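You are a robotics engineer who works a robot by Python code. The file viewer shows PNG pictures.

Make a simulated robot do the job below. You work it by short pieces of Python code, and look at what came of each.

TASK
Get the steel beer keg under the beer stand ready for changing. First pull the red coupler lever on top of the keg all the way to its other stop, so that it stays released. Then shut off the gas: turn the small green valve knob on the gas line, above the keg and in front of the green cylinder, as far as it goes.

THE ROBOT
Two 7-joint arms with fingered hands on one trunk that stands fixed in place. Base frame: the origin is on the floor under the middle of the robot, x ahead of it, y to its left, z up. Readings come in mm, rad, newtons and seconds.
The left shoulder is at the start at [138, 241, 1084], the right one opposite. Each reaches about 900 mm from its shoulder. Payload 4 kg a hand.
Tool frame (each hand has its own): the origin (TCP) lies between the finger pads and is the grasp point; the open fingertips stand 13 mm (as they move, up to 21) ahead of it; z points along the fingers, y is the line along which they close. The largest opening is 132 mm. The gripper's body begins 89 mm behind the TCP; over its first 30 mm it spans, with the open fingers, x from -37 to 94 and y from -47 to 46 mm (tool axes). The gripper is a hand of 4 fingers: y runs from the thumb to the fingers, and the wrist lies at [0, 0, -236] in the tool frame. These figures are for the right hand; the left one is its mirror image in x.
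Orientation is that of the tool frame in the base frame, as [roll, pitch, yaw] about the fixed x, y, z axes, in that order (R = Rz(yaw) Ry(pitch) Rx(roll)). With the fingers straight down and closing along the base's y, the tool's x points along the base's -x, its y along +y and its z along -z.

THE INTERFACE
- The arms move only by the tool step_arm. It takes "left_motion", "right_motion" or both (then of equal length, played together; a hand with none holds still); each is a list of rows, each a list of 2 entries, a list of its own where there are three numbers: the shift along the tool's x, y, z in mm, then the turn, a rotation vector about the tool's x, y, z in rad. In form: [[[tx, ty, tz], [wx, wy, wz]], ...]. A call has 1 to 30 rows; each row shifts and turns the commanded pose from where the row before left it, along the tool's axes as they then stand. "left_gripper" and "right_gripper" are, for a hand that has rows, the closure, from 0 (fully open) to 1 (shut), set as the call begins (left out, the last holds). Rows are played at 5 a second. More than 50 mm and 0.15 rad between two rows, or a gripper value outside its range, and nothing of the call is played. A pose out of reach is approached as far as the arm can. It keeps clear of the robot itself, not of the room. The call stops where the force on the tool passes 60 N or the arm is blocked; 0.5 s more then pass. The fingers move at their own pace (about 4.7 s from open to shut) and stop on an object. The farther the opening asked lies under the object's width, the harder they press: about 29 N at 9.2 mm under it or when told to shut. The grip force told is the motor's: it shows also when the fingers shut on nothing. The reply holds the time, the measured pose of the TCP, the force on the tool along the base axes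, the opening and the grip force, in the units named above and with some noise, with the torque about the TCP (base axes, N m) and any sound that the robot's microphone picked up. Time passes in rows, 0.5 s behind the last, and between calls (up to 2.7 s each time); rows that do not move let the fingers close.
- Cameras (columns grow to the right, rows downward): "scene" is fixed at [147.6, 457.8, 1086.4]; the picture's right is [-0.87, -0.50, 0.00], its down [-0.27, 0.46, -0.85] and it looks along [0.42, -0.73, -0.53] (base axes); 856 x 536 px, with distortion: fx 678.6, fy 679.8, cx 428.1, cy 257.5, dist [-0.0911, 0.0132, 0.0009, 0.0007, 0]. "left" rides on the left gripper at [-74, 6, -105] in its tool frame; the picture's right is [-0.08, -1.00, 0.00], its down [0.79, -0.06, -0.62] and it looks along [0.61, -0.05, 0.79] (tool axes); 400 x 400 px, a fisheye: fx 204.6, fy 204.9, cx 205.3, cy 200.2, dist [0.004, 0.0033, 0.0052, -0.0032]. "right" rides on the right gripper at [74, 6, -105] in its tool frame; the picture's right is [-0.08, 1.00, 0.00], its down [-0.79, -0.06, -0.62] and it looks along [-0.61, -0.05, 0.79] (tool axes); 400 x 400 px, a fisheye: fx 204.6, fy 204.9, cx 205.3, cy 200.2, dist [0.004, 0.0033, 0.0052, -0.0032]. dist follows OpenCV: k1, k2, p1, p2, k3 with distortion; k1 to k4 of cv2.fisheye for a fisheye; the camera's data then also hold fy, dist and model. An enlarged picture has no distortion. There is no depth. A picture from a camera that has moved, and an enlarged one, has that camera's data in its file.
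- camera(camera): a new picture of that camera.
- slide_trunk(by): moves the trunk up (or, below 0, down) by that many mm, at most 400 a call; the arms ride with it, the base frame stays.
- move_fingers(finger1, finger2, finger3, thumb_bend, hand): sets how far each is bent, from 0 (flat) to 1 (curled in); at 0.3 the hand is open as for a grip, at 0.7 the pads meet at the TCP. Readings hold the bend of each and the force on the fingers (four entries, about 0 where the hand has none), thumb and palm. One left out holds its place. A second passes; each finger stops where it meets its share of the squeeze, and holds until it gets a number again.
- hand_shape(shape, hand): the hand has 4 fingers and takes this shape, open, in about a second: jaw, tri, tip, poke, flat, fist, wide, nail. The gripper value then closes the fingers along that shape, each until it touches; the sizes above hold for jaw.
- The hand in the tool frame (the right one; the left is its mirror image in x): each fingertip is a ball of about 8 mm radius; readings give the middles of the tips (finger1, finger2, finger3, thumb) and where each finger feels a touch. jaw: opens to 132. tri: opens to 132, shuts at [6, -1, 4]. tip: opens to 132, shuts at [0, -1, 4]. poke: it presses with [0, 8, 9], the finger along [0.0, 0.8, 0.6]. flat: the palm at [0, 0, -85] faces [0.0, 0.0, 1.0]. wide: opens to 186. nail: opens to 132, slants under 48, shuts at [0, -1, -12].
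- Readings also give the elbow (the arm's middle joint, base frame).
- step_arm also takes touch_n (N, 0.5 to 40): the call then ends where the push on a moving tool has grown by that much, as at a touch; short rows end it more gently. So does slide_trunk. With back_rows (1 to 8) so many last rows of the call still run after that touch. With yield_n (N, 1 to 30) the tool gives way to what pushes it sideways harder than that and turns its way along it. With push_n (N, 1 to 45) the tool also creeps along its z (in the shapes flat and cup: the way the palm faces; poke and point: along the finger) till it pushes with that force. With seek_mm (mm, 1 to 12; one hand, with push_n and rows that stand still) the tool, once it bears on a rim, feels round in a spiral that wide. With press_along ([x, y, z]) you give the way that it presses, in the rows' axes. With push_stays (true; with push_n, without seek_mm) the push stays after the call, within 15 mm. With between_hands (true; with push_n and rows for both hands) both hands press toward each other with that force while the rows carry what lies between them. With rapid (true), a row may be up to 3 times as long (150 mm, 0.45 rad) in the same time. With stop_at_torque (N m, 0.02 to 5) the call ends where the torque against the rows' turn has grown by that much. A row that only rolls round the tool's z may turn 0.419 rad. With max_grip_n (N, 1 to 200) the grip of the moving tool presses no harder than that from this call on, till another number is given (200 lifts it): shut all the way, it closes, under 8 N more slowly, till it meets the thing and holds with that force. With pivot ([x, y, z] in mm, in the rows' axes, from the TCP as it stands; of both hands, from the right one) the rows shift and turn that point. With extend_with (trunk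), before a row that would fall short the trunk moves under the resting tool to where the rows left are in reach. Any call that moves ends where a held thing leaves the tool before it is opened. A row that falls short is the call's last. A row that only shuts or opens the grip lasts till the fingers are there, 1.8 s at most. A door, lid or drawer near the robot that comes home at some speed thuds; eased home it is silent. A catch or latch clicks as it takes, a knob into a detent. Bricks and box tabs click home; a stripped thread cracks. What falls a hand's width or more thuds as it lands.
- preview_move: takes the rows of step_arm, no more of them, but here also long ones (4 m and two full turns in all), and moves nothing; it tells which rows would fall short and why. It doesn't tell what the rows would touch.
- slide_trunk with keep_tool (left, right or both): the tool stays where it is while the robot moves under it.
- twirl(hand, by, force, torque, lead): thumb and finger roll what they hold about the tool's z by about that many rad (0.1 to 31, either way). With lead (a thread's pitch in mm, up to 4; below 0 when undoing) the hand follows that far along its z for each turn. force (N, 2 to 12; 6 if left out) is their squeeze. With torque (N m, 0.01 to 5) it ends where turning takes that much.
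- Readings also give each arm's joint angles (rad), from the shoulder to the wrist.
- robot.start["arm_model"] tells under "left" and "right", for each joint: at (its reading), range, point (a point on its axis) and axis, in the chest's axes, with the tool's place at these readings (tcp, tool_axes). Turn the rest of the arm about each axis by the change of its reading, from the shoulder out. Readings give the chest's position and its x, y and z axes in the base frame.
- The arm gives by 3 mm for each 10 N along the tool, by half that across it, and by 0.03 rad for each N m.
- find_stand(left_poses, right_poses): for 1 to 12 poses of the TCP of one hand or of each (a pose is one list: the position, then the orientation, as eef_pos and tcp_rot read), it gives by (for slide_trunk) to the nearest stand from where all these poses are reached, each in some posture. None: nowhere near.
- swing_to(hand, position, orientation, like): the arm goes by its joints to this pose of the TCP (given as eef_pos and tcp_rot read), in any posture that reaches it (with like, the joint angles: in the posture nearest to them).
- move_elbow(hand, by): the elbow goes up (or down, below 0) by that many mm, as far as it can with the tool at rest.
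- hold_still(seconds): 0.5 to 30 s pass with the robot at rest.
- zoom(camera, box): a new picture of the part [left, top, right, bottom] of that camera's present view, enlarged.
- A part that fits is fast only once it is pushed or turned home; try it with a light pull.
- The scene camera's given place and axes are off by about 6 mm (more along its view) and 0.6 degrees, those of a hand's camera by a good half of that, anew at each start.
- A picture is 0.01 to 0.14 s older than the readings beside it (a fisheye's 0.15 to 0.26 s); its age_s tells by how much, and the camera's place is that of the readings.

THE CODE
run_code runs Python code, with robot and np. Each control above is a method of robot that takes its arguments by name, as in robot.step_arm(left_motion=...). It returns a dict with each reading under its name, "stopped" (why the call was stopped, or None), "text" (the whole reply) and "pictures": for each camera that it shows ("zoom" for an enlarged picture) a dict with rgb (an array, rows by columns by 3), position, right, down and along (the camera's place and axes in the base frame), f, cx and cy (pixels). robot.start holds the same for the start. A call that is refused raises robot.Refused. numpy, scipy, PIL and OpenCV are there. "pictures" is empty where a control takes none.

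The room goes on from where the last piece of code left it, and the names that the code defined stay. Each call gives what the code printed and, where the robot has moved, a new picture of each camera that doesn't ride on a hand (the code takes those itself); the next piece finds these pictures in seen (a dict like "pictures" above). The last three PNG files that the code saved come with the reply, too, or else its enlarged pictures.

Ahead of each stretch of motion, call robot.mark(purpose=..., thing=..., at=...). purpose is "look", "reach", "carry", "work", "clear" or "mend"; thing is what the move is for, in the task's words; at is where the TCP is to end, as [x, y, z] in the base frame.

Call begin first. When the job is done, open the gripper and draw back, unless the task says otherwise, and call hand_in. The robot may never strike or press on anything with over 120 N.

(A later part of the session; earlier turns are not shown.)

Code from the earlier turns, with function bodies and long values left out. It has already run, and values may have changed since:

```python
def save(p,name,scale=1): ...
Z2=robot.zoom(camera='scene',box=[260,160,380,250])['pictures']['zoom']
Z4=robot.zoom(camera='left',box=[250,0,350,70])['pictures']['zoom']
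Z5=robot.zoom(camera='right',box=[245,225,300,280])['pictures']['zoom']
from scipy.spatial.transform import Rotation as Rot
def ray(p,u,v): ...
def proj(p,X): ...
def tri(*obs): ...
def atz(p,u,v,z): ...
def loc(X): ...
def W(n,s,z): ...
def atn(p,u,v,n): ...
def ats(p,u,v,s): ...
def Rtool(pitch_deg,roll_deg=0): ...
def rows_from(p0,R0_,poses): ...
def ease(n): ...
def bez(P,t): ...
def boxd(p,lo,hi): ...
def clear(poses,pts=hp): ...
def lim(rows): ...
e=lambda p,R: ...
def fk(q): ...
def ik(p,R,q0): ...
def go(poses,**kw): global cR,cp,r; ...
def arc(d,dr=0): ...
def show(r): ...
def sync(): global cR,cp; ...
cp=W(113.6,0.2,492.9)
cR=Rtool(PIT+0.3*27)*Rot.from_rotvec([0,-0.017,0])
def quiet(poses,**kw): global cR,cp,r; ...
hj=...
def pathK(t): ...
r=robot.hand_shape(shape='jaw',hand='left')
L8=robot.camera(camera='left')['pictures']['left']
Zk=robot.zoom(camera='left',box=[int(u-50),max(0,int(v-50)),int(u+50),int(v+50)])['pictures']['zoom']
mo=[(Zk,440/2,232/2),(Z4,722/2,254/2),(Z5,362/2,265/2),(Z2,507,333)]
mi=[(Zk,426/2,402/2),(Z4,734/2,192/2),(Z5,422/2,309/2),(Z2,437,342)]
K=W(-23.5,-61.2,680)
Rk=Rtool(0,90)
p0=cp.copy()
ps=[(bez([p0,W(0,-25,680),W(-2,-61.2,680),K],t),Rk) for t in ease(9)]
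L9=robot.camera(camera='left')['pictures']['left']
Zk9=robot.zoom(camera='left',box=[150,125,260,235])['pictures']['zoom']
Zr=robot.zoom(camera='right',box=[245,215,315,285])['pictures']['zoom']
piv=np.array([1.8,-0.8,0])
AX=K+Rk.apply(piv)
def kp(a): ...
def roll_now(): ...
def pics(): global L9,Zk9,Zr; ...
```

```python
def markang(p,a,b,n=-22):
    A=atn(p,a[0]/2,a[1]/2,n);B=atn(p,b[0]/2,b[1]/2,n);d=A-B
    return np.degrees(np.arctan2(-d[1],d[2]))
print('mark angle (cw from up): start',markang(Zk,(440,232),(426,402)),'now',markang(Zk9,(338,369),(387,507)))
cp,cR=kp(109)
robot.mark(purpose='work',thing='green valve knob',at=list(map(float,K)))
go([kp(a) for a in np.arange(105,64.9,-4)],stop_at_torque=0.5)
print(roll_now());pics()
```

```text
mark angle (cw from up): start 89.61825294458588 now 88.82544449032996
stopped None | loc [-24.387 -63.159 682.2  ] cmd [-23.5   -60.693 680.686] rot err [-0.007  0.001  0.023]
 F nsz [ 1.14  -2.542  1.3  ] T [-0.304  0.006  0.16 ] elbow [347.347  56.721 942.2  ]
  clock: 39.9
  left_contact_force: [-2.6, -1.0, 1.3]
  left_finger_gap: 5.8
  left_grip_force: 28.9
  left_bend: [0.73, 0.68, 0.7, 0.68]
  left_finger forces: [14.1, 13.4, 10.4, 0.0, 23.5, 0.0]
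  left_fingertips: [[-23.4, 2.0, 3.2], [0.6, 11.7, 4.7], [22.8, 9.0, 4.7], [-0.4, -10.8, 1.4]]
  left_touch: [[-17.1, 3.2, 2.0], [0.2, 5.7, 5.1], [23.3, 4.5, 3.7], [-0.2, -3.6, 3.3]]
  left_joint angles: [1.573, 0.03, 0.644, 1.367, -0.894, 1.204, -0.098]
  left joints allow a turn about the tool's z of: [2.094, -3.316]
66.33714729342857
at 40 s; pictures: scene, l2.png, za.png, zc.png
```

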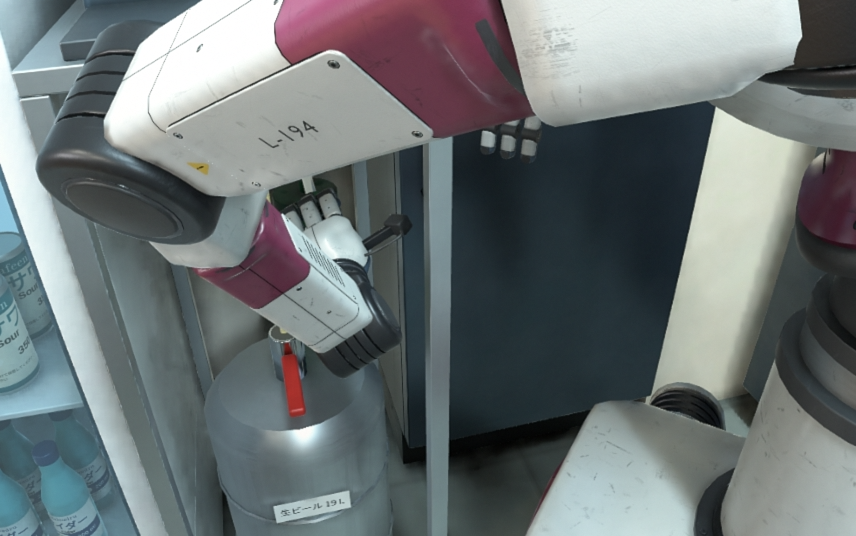

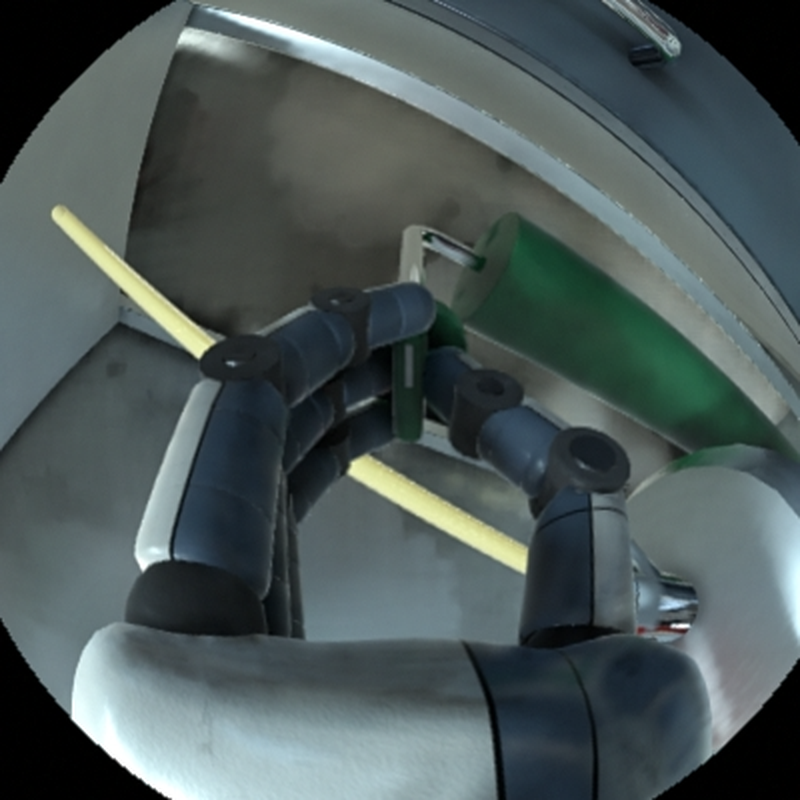

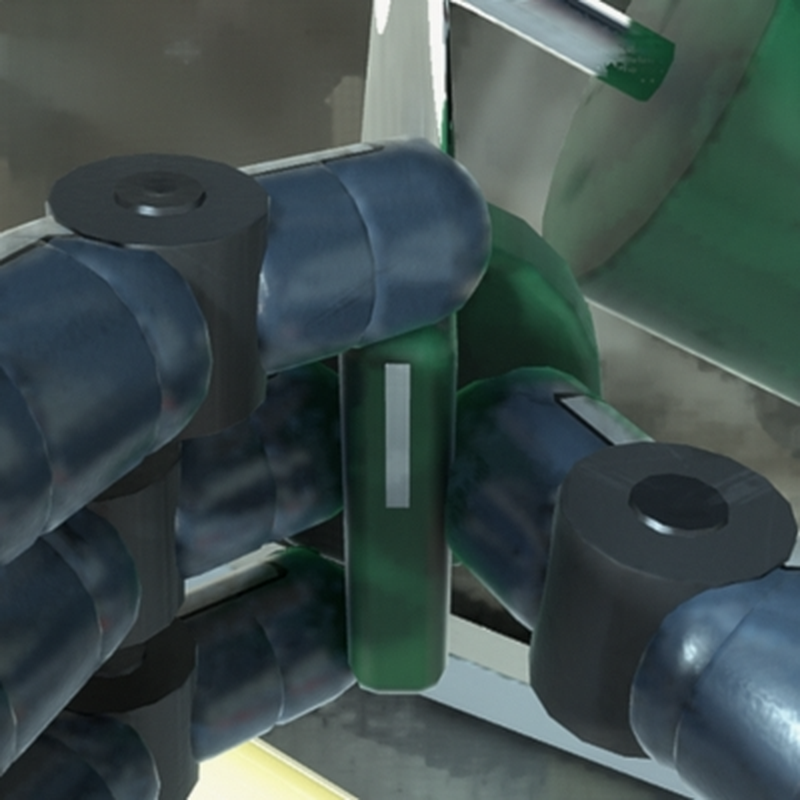

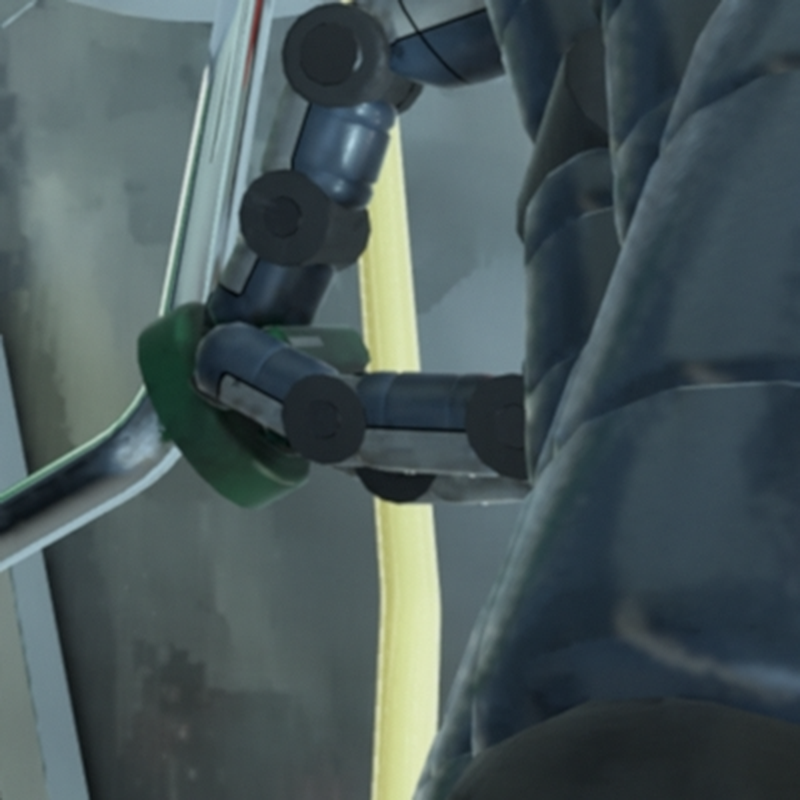

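```python
print('mark',markang(Zk9,(398,364),(398,507)))
robot.mark(purpose='work',thing='green valve knob',at=list(map(float,K)))
go([kp(a) for a in list(np.arange(60,14.9,-5))+list(np.arange(12,-21.1,-3))],stop_at_torque=0.25)
print(roll_now());pics()
```

```text
mark 61.88778841931181
stopped stopped in row 17 (left hand): the torque grew by the amount asked; the commanded pose is now the measured one | loc [-23.617 -60.823 683.8  ] cmd [-23.5   -58.008 680.594] rot err [-0.005  0.004  0.355]
 F nsz [-0.42  -1.274  2.1  ] T [-0.46   0.133  0.04 ] elbow [381.509  74.659 918.6  ]
  clock: 43.9
  left_contact_force: [-0.6, -1.2, 2.1]
  left_finger_gap: 5.1
  left_grip_force: 28.8
  left_bend: [0.73, 0.69, 0.69, 0.68]
  left_finger forces: [13.8, 13.5, 12.8, 0.0, 24.7, 0.0]
  left_fingertips: [[-23.4, 1.4, 2.8], [0.7, 9.8, 4.9], [22.7, 9.6, 4.7], [0.3, -11.3, 2.8]]
  left_touch: [[-18.1, 2.9, 2.0], [0.2, 5.2, 5.3], [22.8, 6.5, 3.7], [-0.3, -4.9, 2.4]]
  left_joint angles: [1.478, 0.154, 0.86, 1.386, -1.03, 1.056, 0.956]
  left joints allow a turn about the tool's z of: [3.142, -2.094]
  stopped in row 17 (left hand): the torque grew by the amount asked; the commanded pose is now the measured one
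-0.6873643386082193
at 44 s; pictures: scene, l2.png, za.png, zc.png
```

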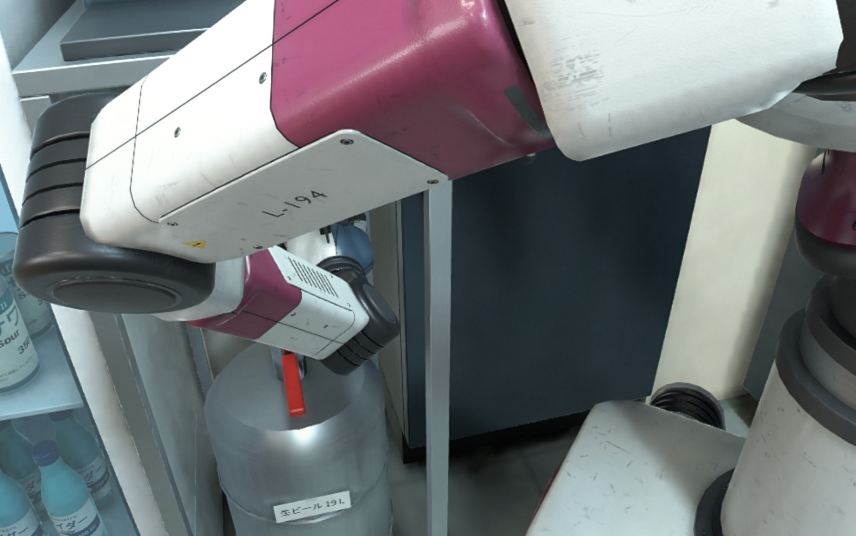

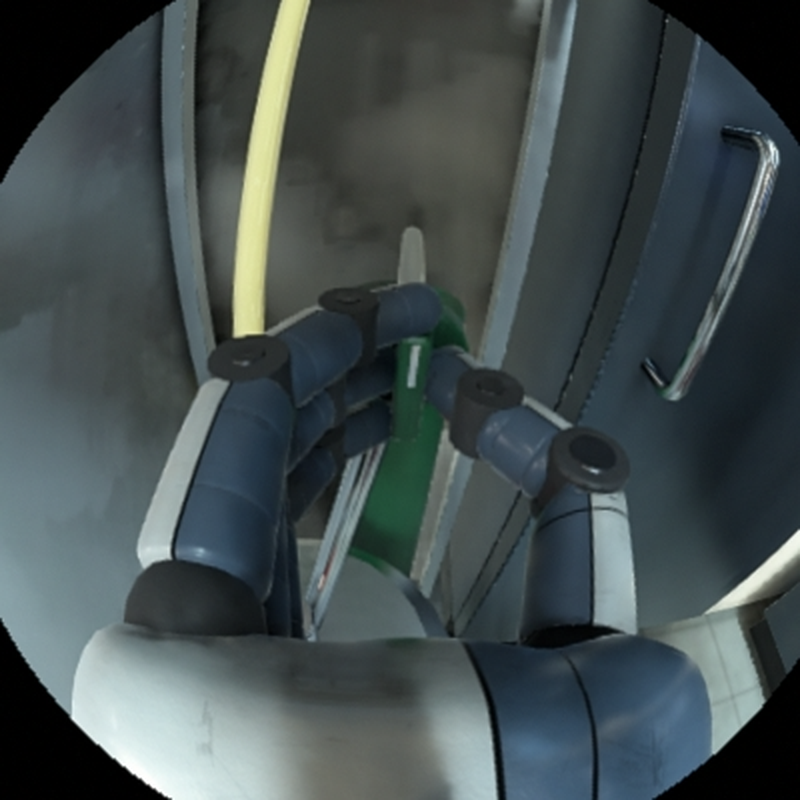

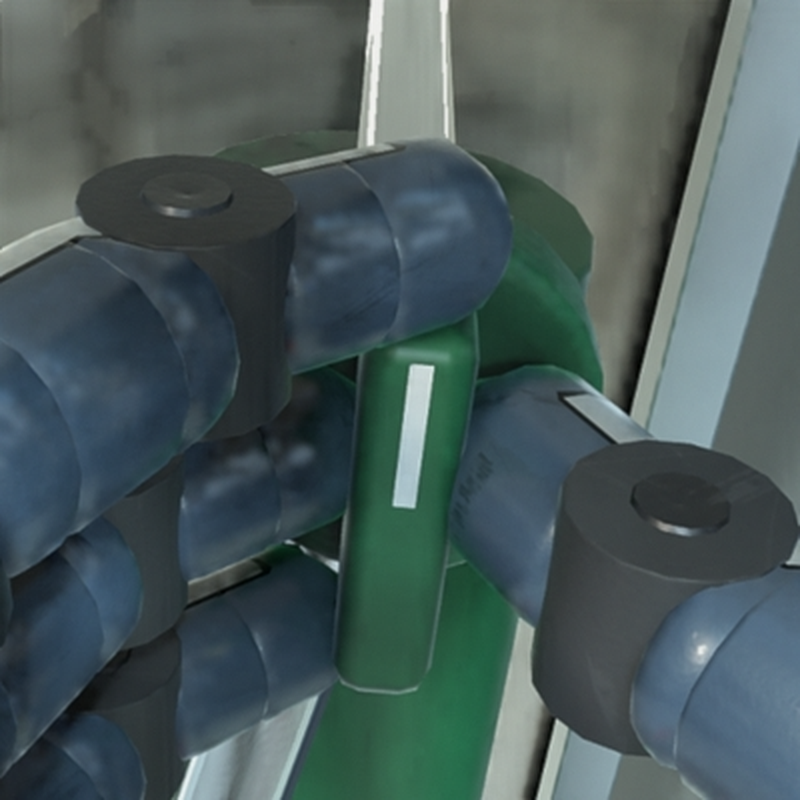

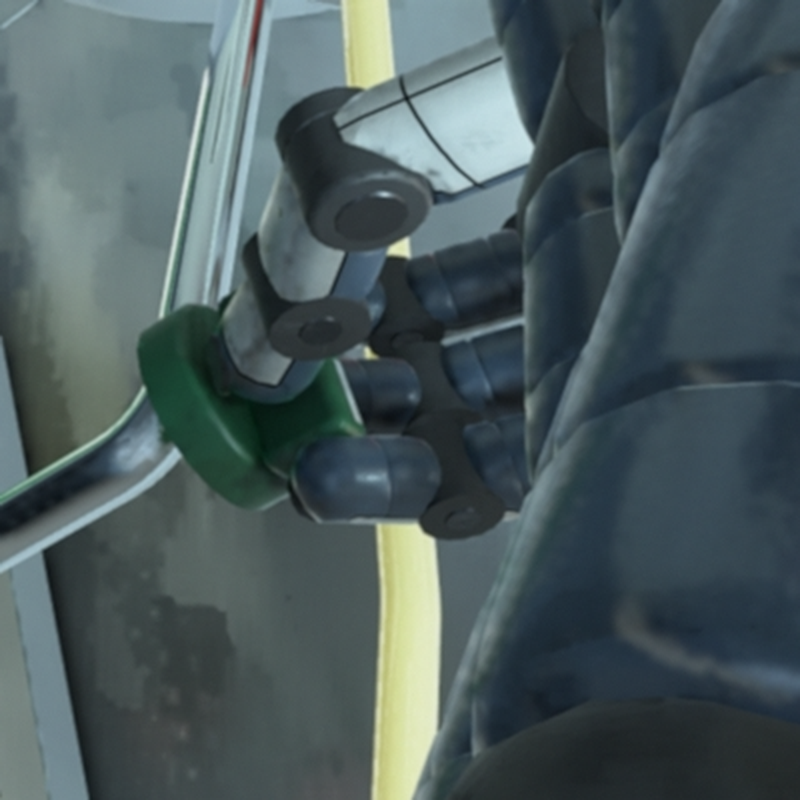

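```python
print('mark',markang(Zk9,(421,365),(404,507)))
cp,cR=kp(-0.7)
robot.mark(purpose='work',thing='green valve knob',at=list(map(float,K)))
go([kp(a) for a in (-3,-5,-7,-9)],stop_at_torque=0.4)
print(roll_now());pics()
```

```text
mark 0.2539962482553388
stopped None | loc [-23.618 -60.54  684.1  ] cmd [-23.5   -58.328 680.853] rot err [-0.007  0.003  0.011]
 F nsz [ 1.495 -2.753  3.2  ] T [-0.807  0.238  0.03 ] elbow [383.914  74.385 912.2  ]
  clock: 45.3
  left_contact_force: [-3.0, -0.9, 3.2]
  left_finger_gap: 4.8
  left_grip_force: 29.1
  left_bend: [0.74, 0.69, 0.67, 0.68]
  left_finger forces: [15.2, 13.3, 18.0, 0.0, 29.6, 0.1]
  left_fingertips: [[-23.3, -1.9, 3.1], [0.7, 9.8, 4.9], [23.0, 12.7, 5.0], [0.3, -11.3, 2.8]]
  left_touch: [[-18.6, 0.9, 1.4], [1.1, 5.1, 4.8], [23.0, 8.6, 5.4], [0.0, -5.0, 3.2]]
  left_joint angles: [1.466, 0.164, 0.881, 1.384, -1.044, 1.042, 1.08]
  left joints allow a turn about the tool's z of: [3.316, -2.094]
-8.34977884778857
at 45 s; pictures: scene, l2.png, za.png, zc.png
```

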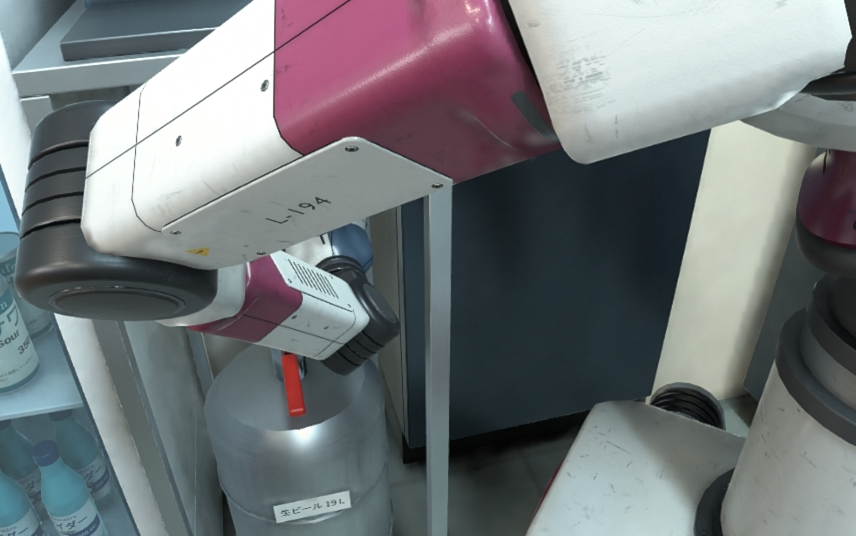

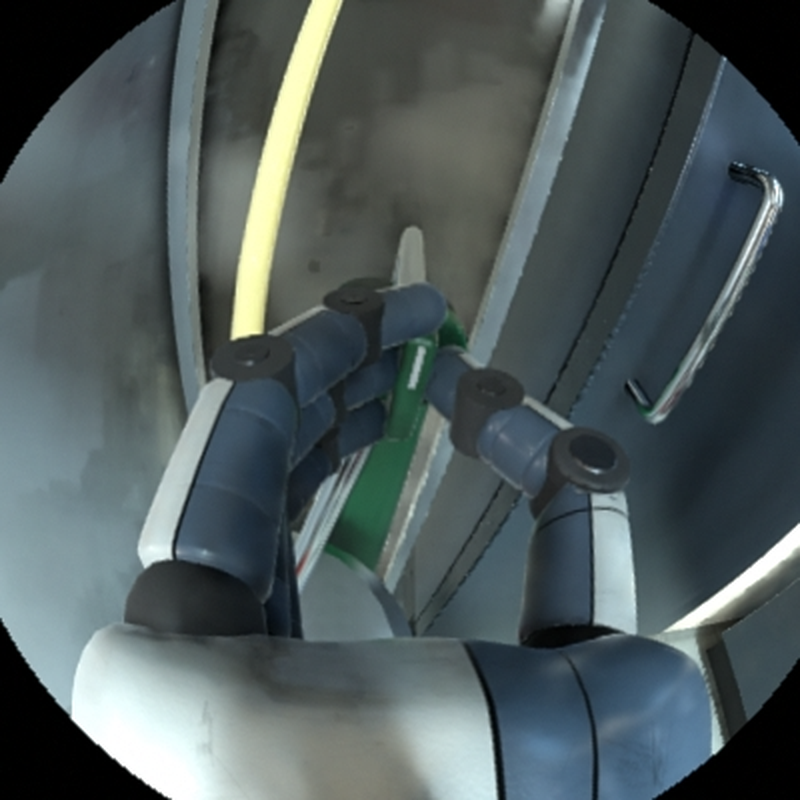

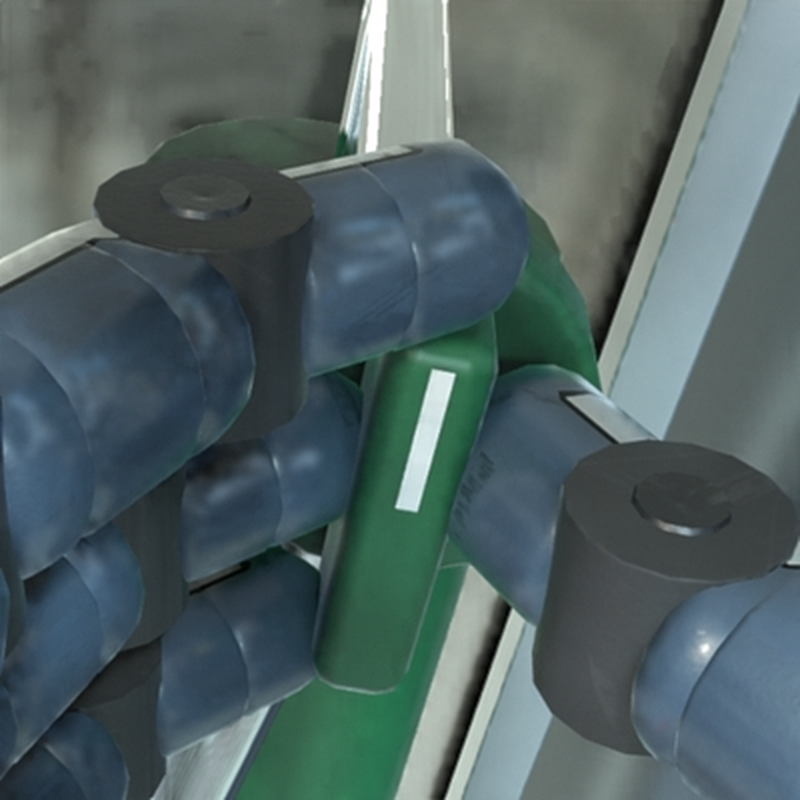

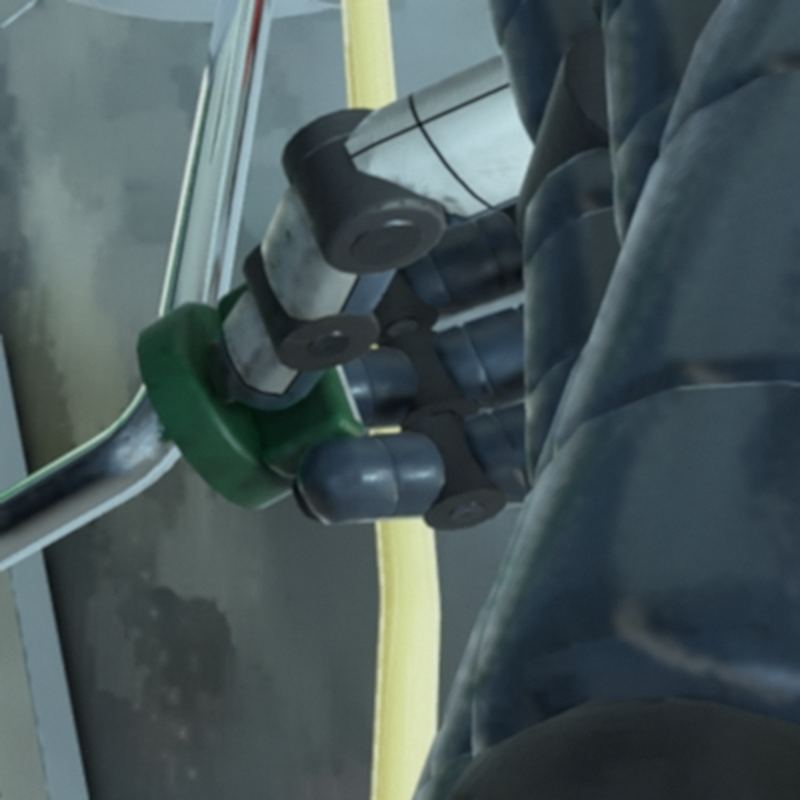

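```python
print('mark',markang(Zk9,(443,371),(407,510)))
end=W(270,-10,700)
robot.mark(purpose='clear',thing='green valve knob',at=list(map(float,end)))
go([(cp,cR)],left_gripper=0.72)
if r['left_finger_gap']>28 and max(r['left_finger forces'])<1:
    p0=cp.copy()
    ps=[(bez([p0,W(50,-58,681),W(90,-10,690),end],t),Rtool(25*t,-9*(1-t))) for t in ease(12)]
    print(clear(ps,hj),lim(rows_from(cp,cR,ps)),robot.preview_move(left_motion=rows_from(cp,cR,ps))['text'])
    go(ps,left_gripper=0.0)
Lf=robot.camera(camera='left')['pictures']['left'];save(Lf,'l2.png',2)
Zr=robot.zoom(camera='right',box=[245,215,315,285])['pictures']['zoom'];save(Zr,'za.png',2)
Zc9=robot.zoom(camera='right',box=[265,135,335,215])['pictures']['zoom'];save(Zc9,'zc.png',2)
```

```text
mark -1.268700654812658
stopped None | loc [-23.618 -60.54  684.3  ] cmd [-23.5   -58.328 680.853] rot err [-0.011  0.009  0.034]
 F nsz [-0.061 -0.686  1.08 ] T [-0.014 -0.014 -0.02 ] elbow [382.782  74.381 917.   ]
  clock: 47.6
  left_contact_force: [-0.8, -0.2, -0.4]
  left_mean force: [-0.44, -0.53, 1.08]
  left_finger_gap: 37.5
  left_grip_force: 0.0
  left_bend: [0.58, 0.59, 0.59, 0.59]
  left_finger forces: [0.1, 0.0, 0.0, 0.0, 0.0, 0.1]
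  left_fingertips: [[-23.2, 26.4, 4.5], [0.0, 26.7, 4.7], [23.7, 26.6, 5.9], [0.4, -27.8, 2.7]]
  left_joint angles: [1.473, 0.164, 0.878, 1.393, -1.031, 1.042, 1.051]
  left hand out of reach, approached as far as the arm can: row 1 (row 1: the arm can't take that pose from this posture; short by 0.0 mm and 0.052 rad)
  left joints allow a turn about the tool's z of: [3.142, -2.094]
{'top': 111, 'legR': 44, 'legL': 75} (np.float64(34.82420925334611), np.float64(0.048037983580318626)) every row is in reach
left fingertips at the last pose, as now bent (base frame): [[486.0, 138.0, 726.0], [478.0, 145.0, 705.0], [473.0, 153.0, 684.0], [439.0, 108.0, 704.0]]
stopped None | loc [268.482 -18.013 706.5  ] cmd [270. -10. 700.] rot err [-0.019  0.009  0.023]
 F nsz [0.564 0.568 0.7  ] T [-0.007 -0.007 -0.02 ] elbow [ 576.433  183.386 1032.6  ]
  clock: 50.5
  left_contact_force: [0.0, 0.8, 0.7]
  left_finger_gap: 131.8
  left_grip_force: 0.1
  left_bend: [0.3, 0.3, 0.3, 0.3]
  left_finger forces: [0.1, 0.0, 0.0, 0.1, 0.0, 0.0]
  left_fingertips: [[-22.8, 74.4, 5.8], [0.3, 74.3, 5.7], [23.6, 74.0, 5.5], [0.2, -76.1, 4.2]]
  left_joint angles: [1.843, 0.822, 0.408, 2.321, -0.958, 1.03, 0.553]
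  left joints allow a turn about the tool's z of: [4.189, -4.014]
at 50 s; pictures: scene, l2.png, za.png, zc.png
```

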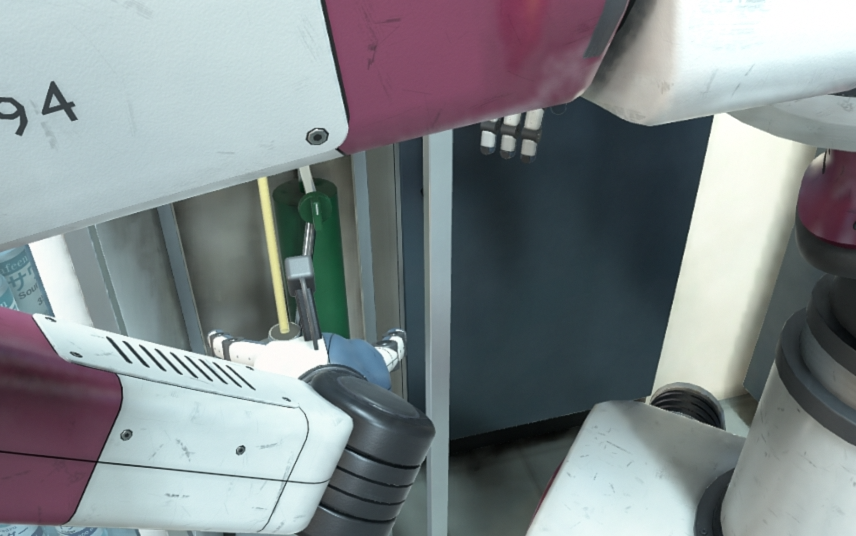

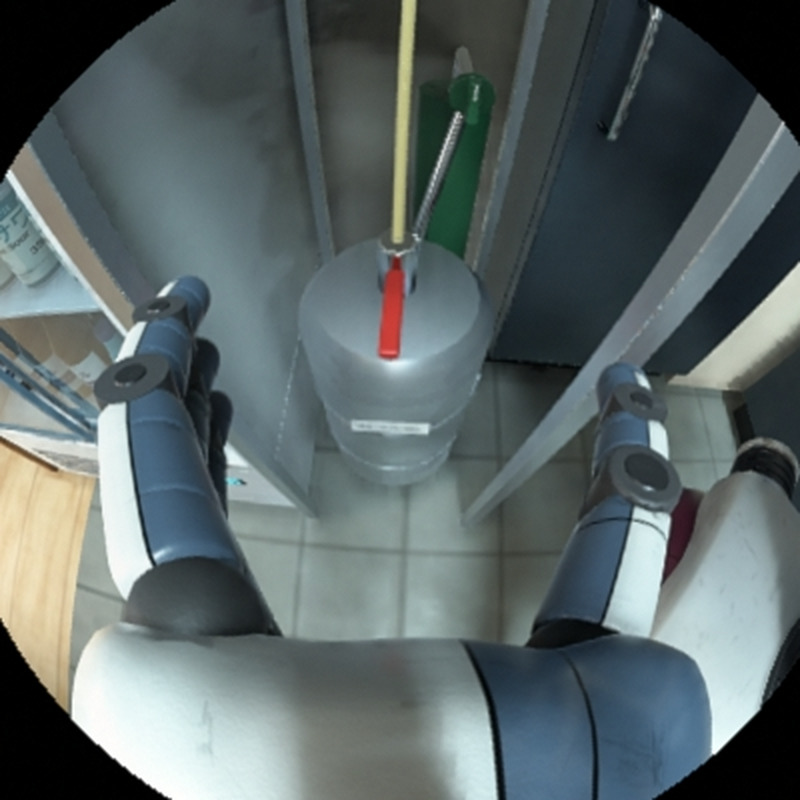

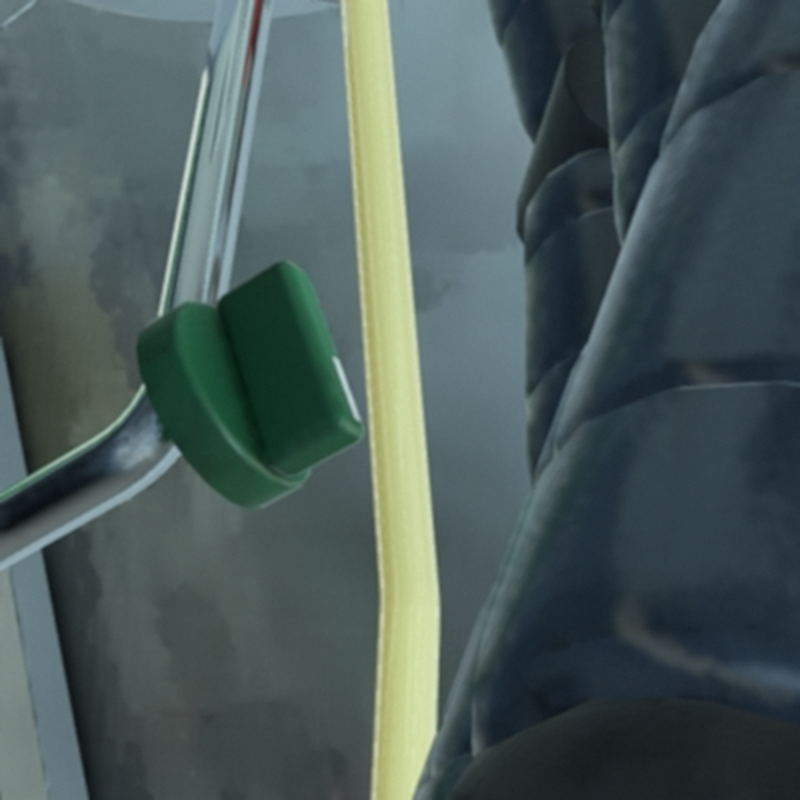

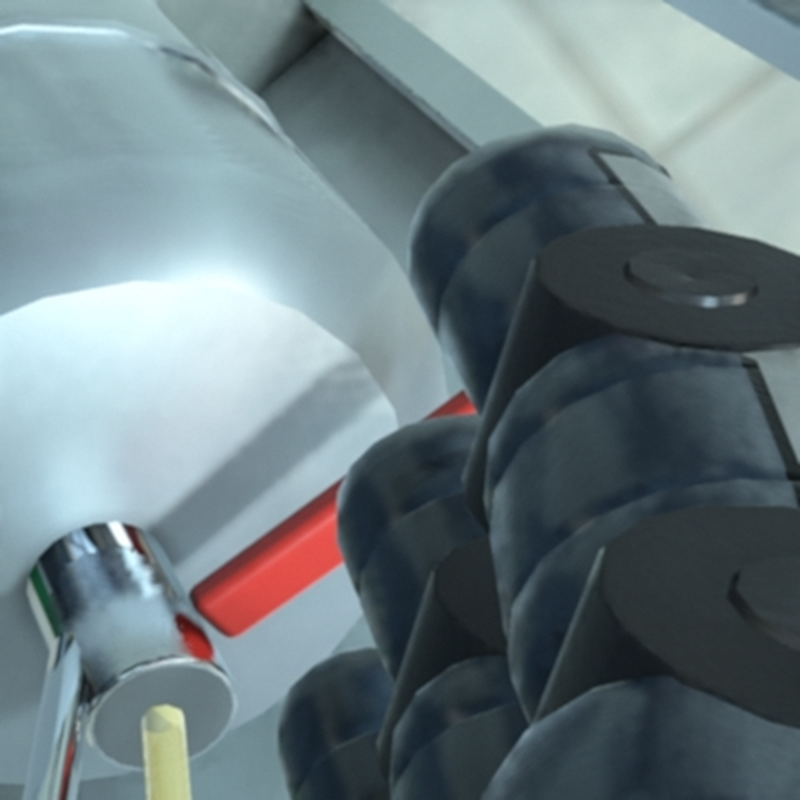

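```python
Zf=robot.zoom(camera='scene',box=[260,160,380,250])['pictures']['zoom'];save(Zf,'z2.png')
im=Zf['rgb'].astype(int);m=(im.min(2)>120);mm=np.zeros_like(m);mm[225:370,370:460]=True
ys,xs=np.nonzero(m&mm);P=np.array([atn(Zf,x,y,-20) for x,y in zip(xs,ys)])[:,1:]
w,v=np.linalg.eigh(np.cov(P.T));d=v[:,1]*np.sign(v[1,1]);print('mark',np.degrees(np.arctan2(-d[0],d[1])),len(xs))
print('lever edge',[ats(Zc9,u/2,v/2,-10) for u,v in [(194,592),(463,391)]])
```

```text
mark -0.4747168241651376 648
lever edge [array([ 27.545, -10.   , 507.598]), array([112.909, -10.   , 506.285])]
at 50 s; pictures: z2.png
```

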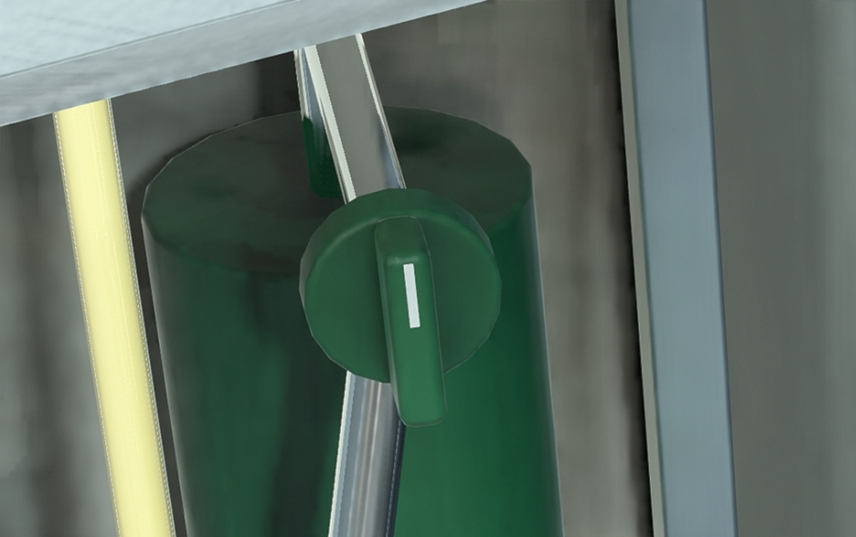

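Request:
hand_in()

```text
Handed in.
```

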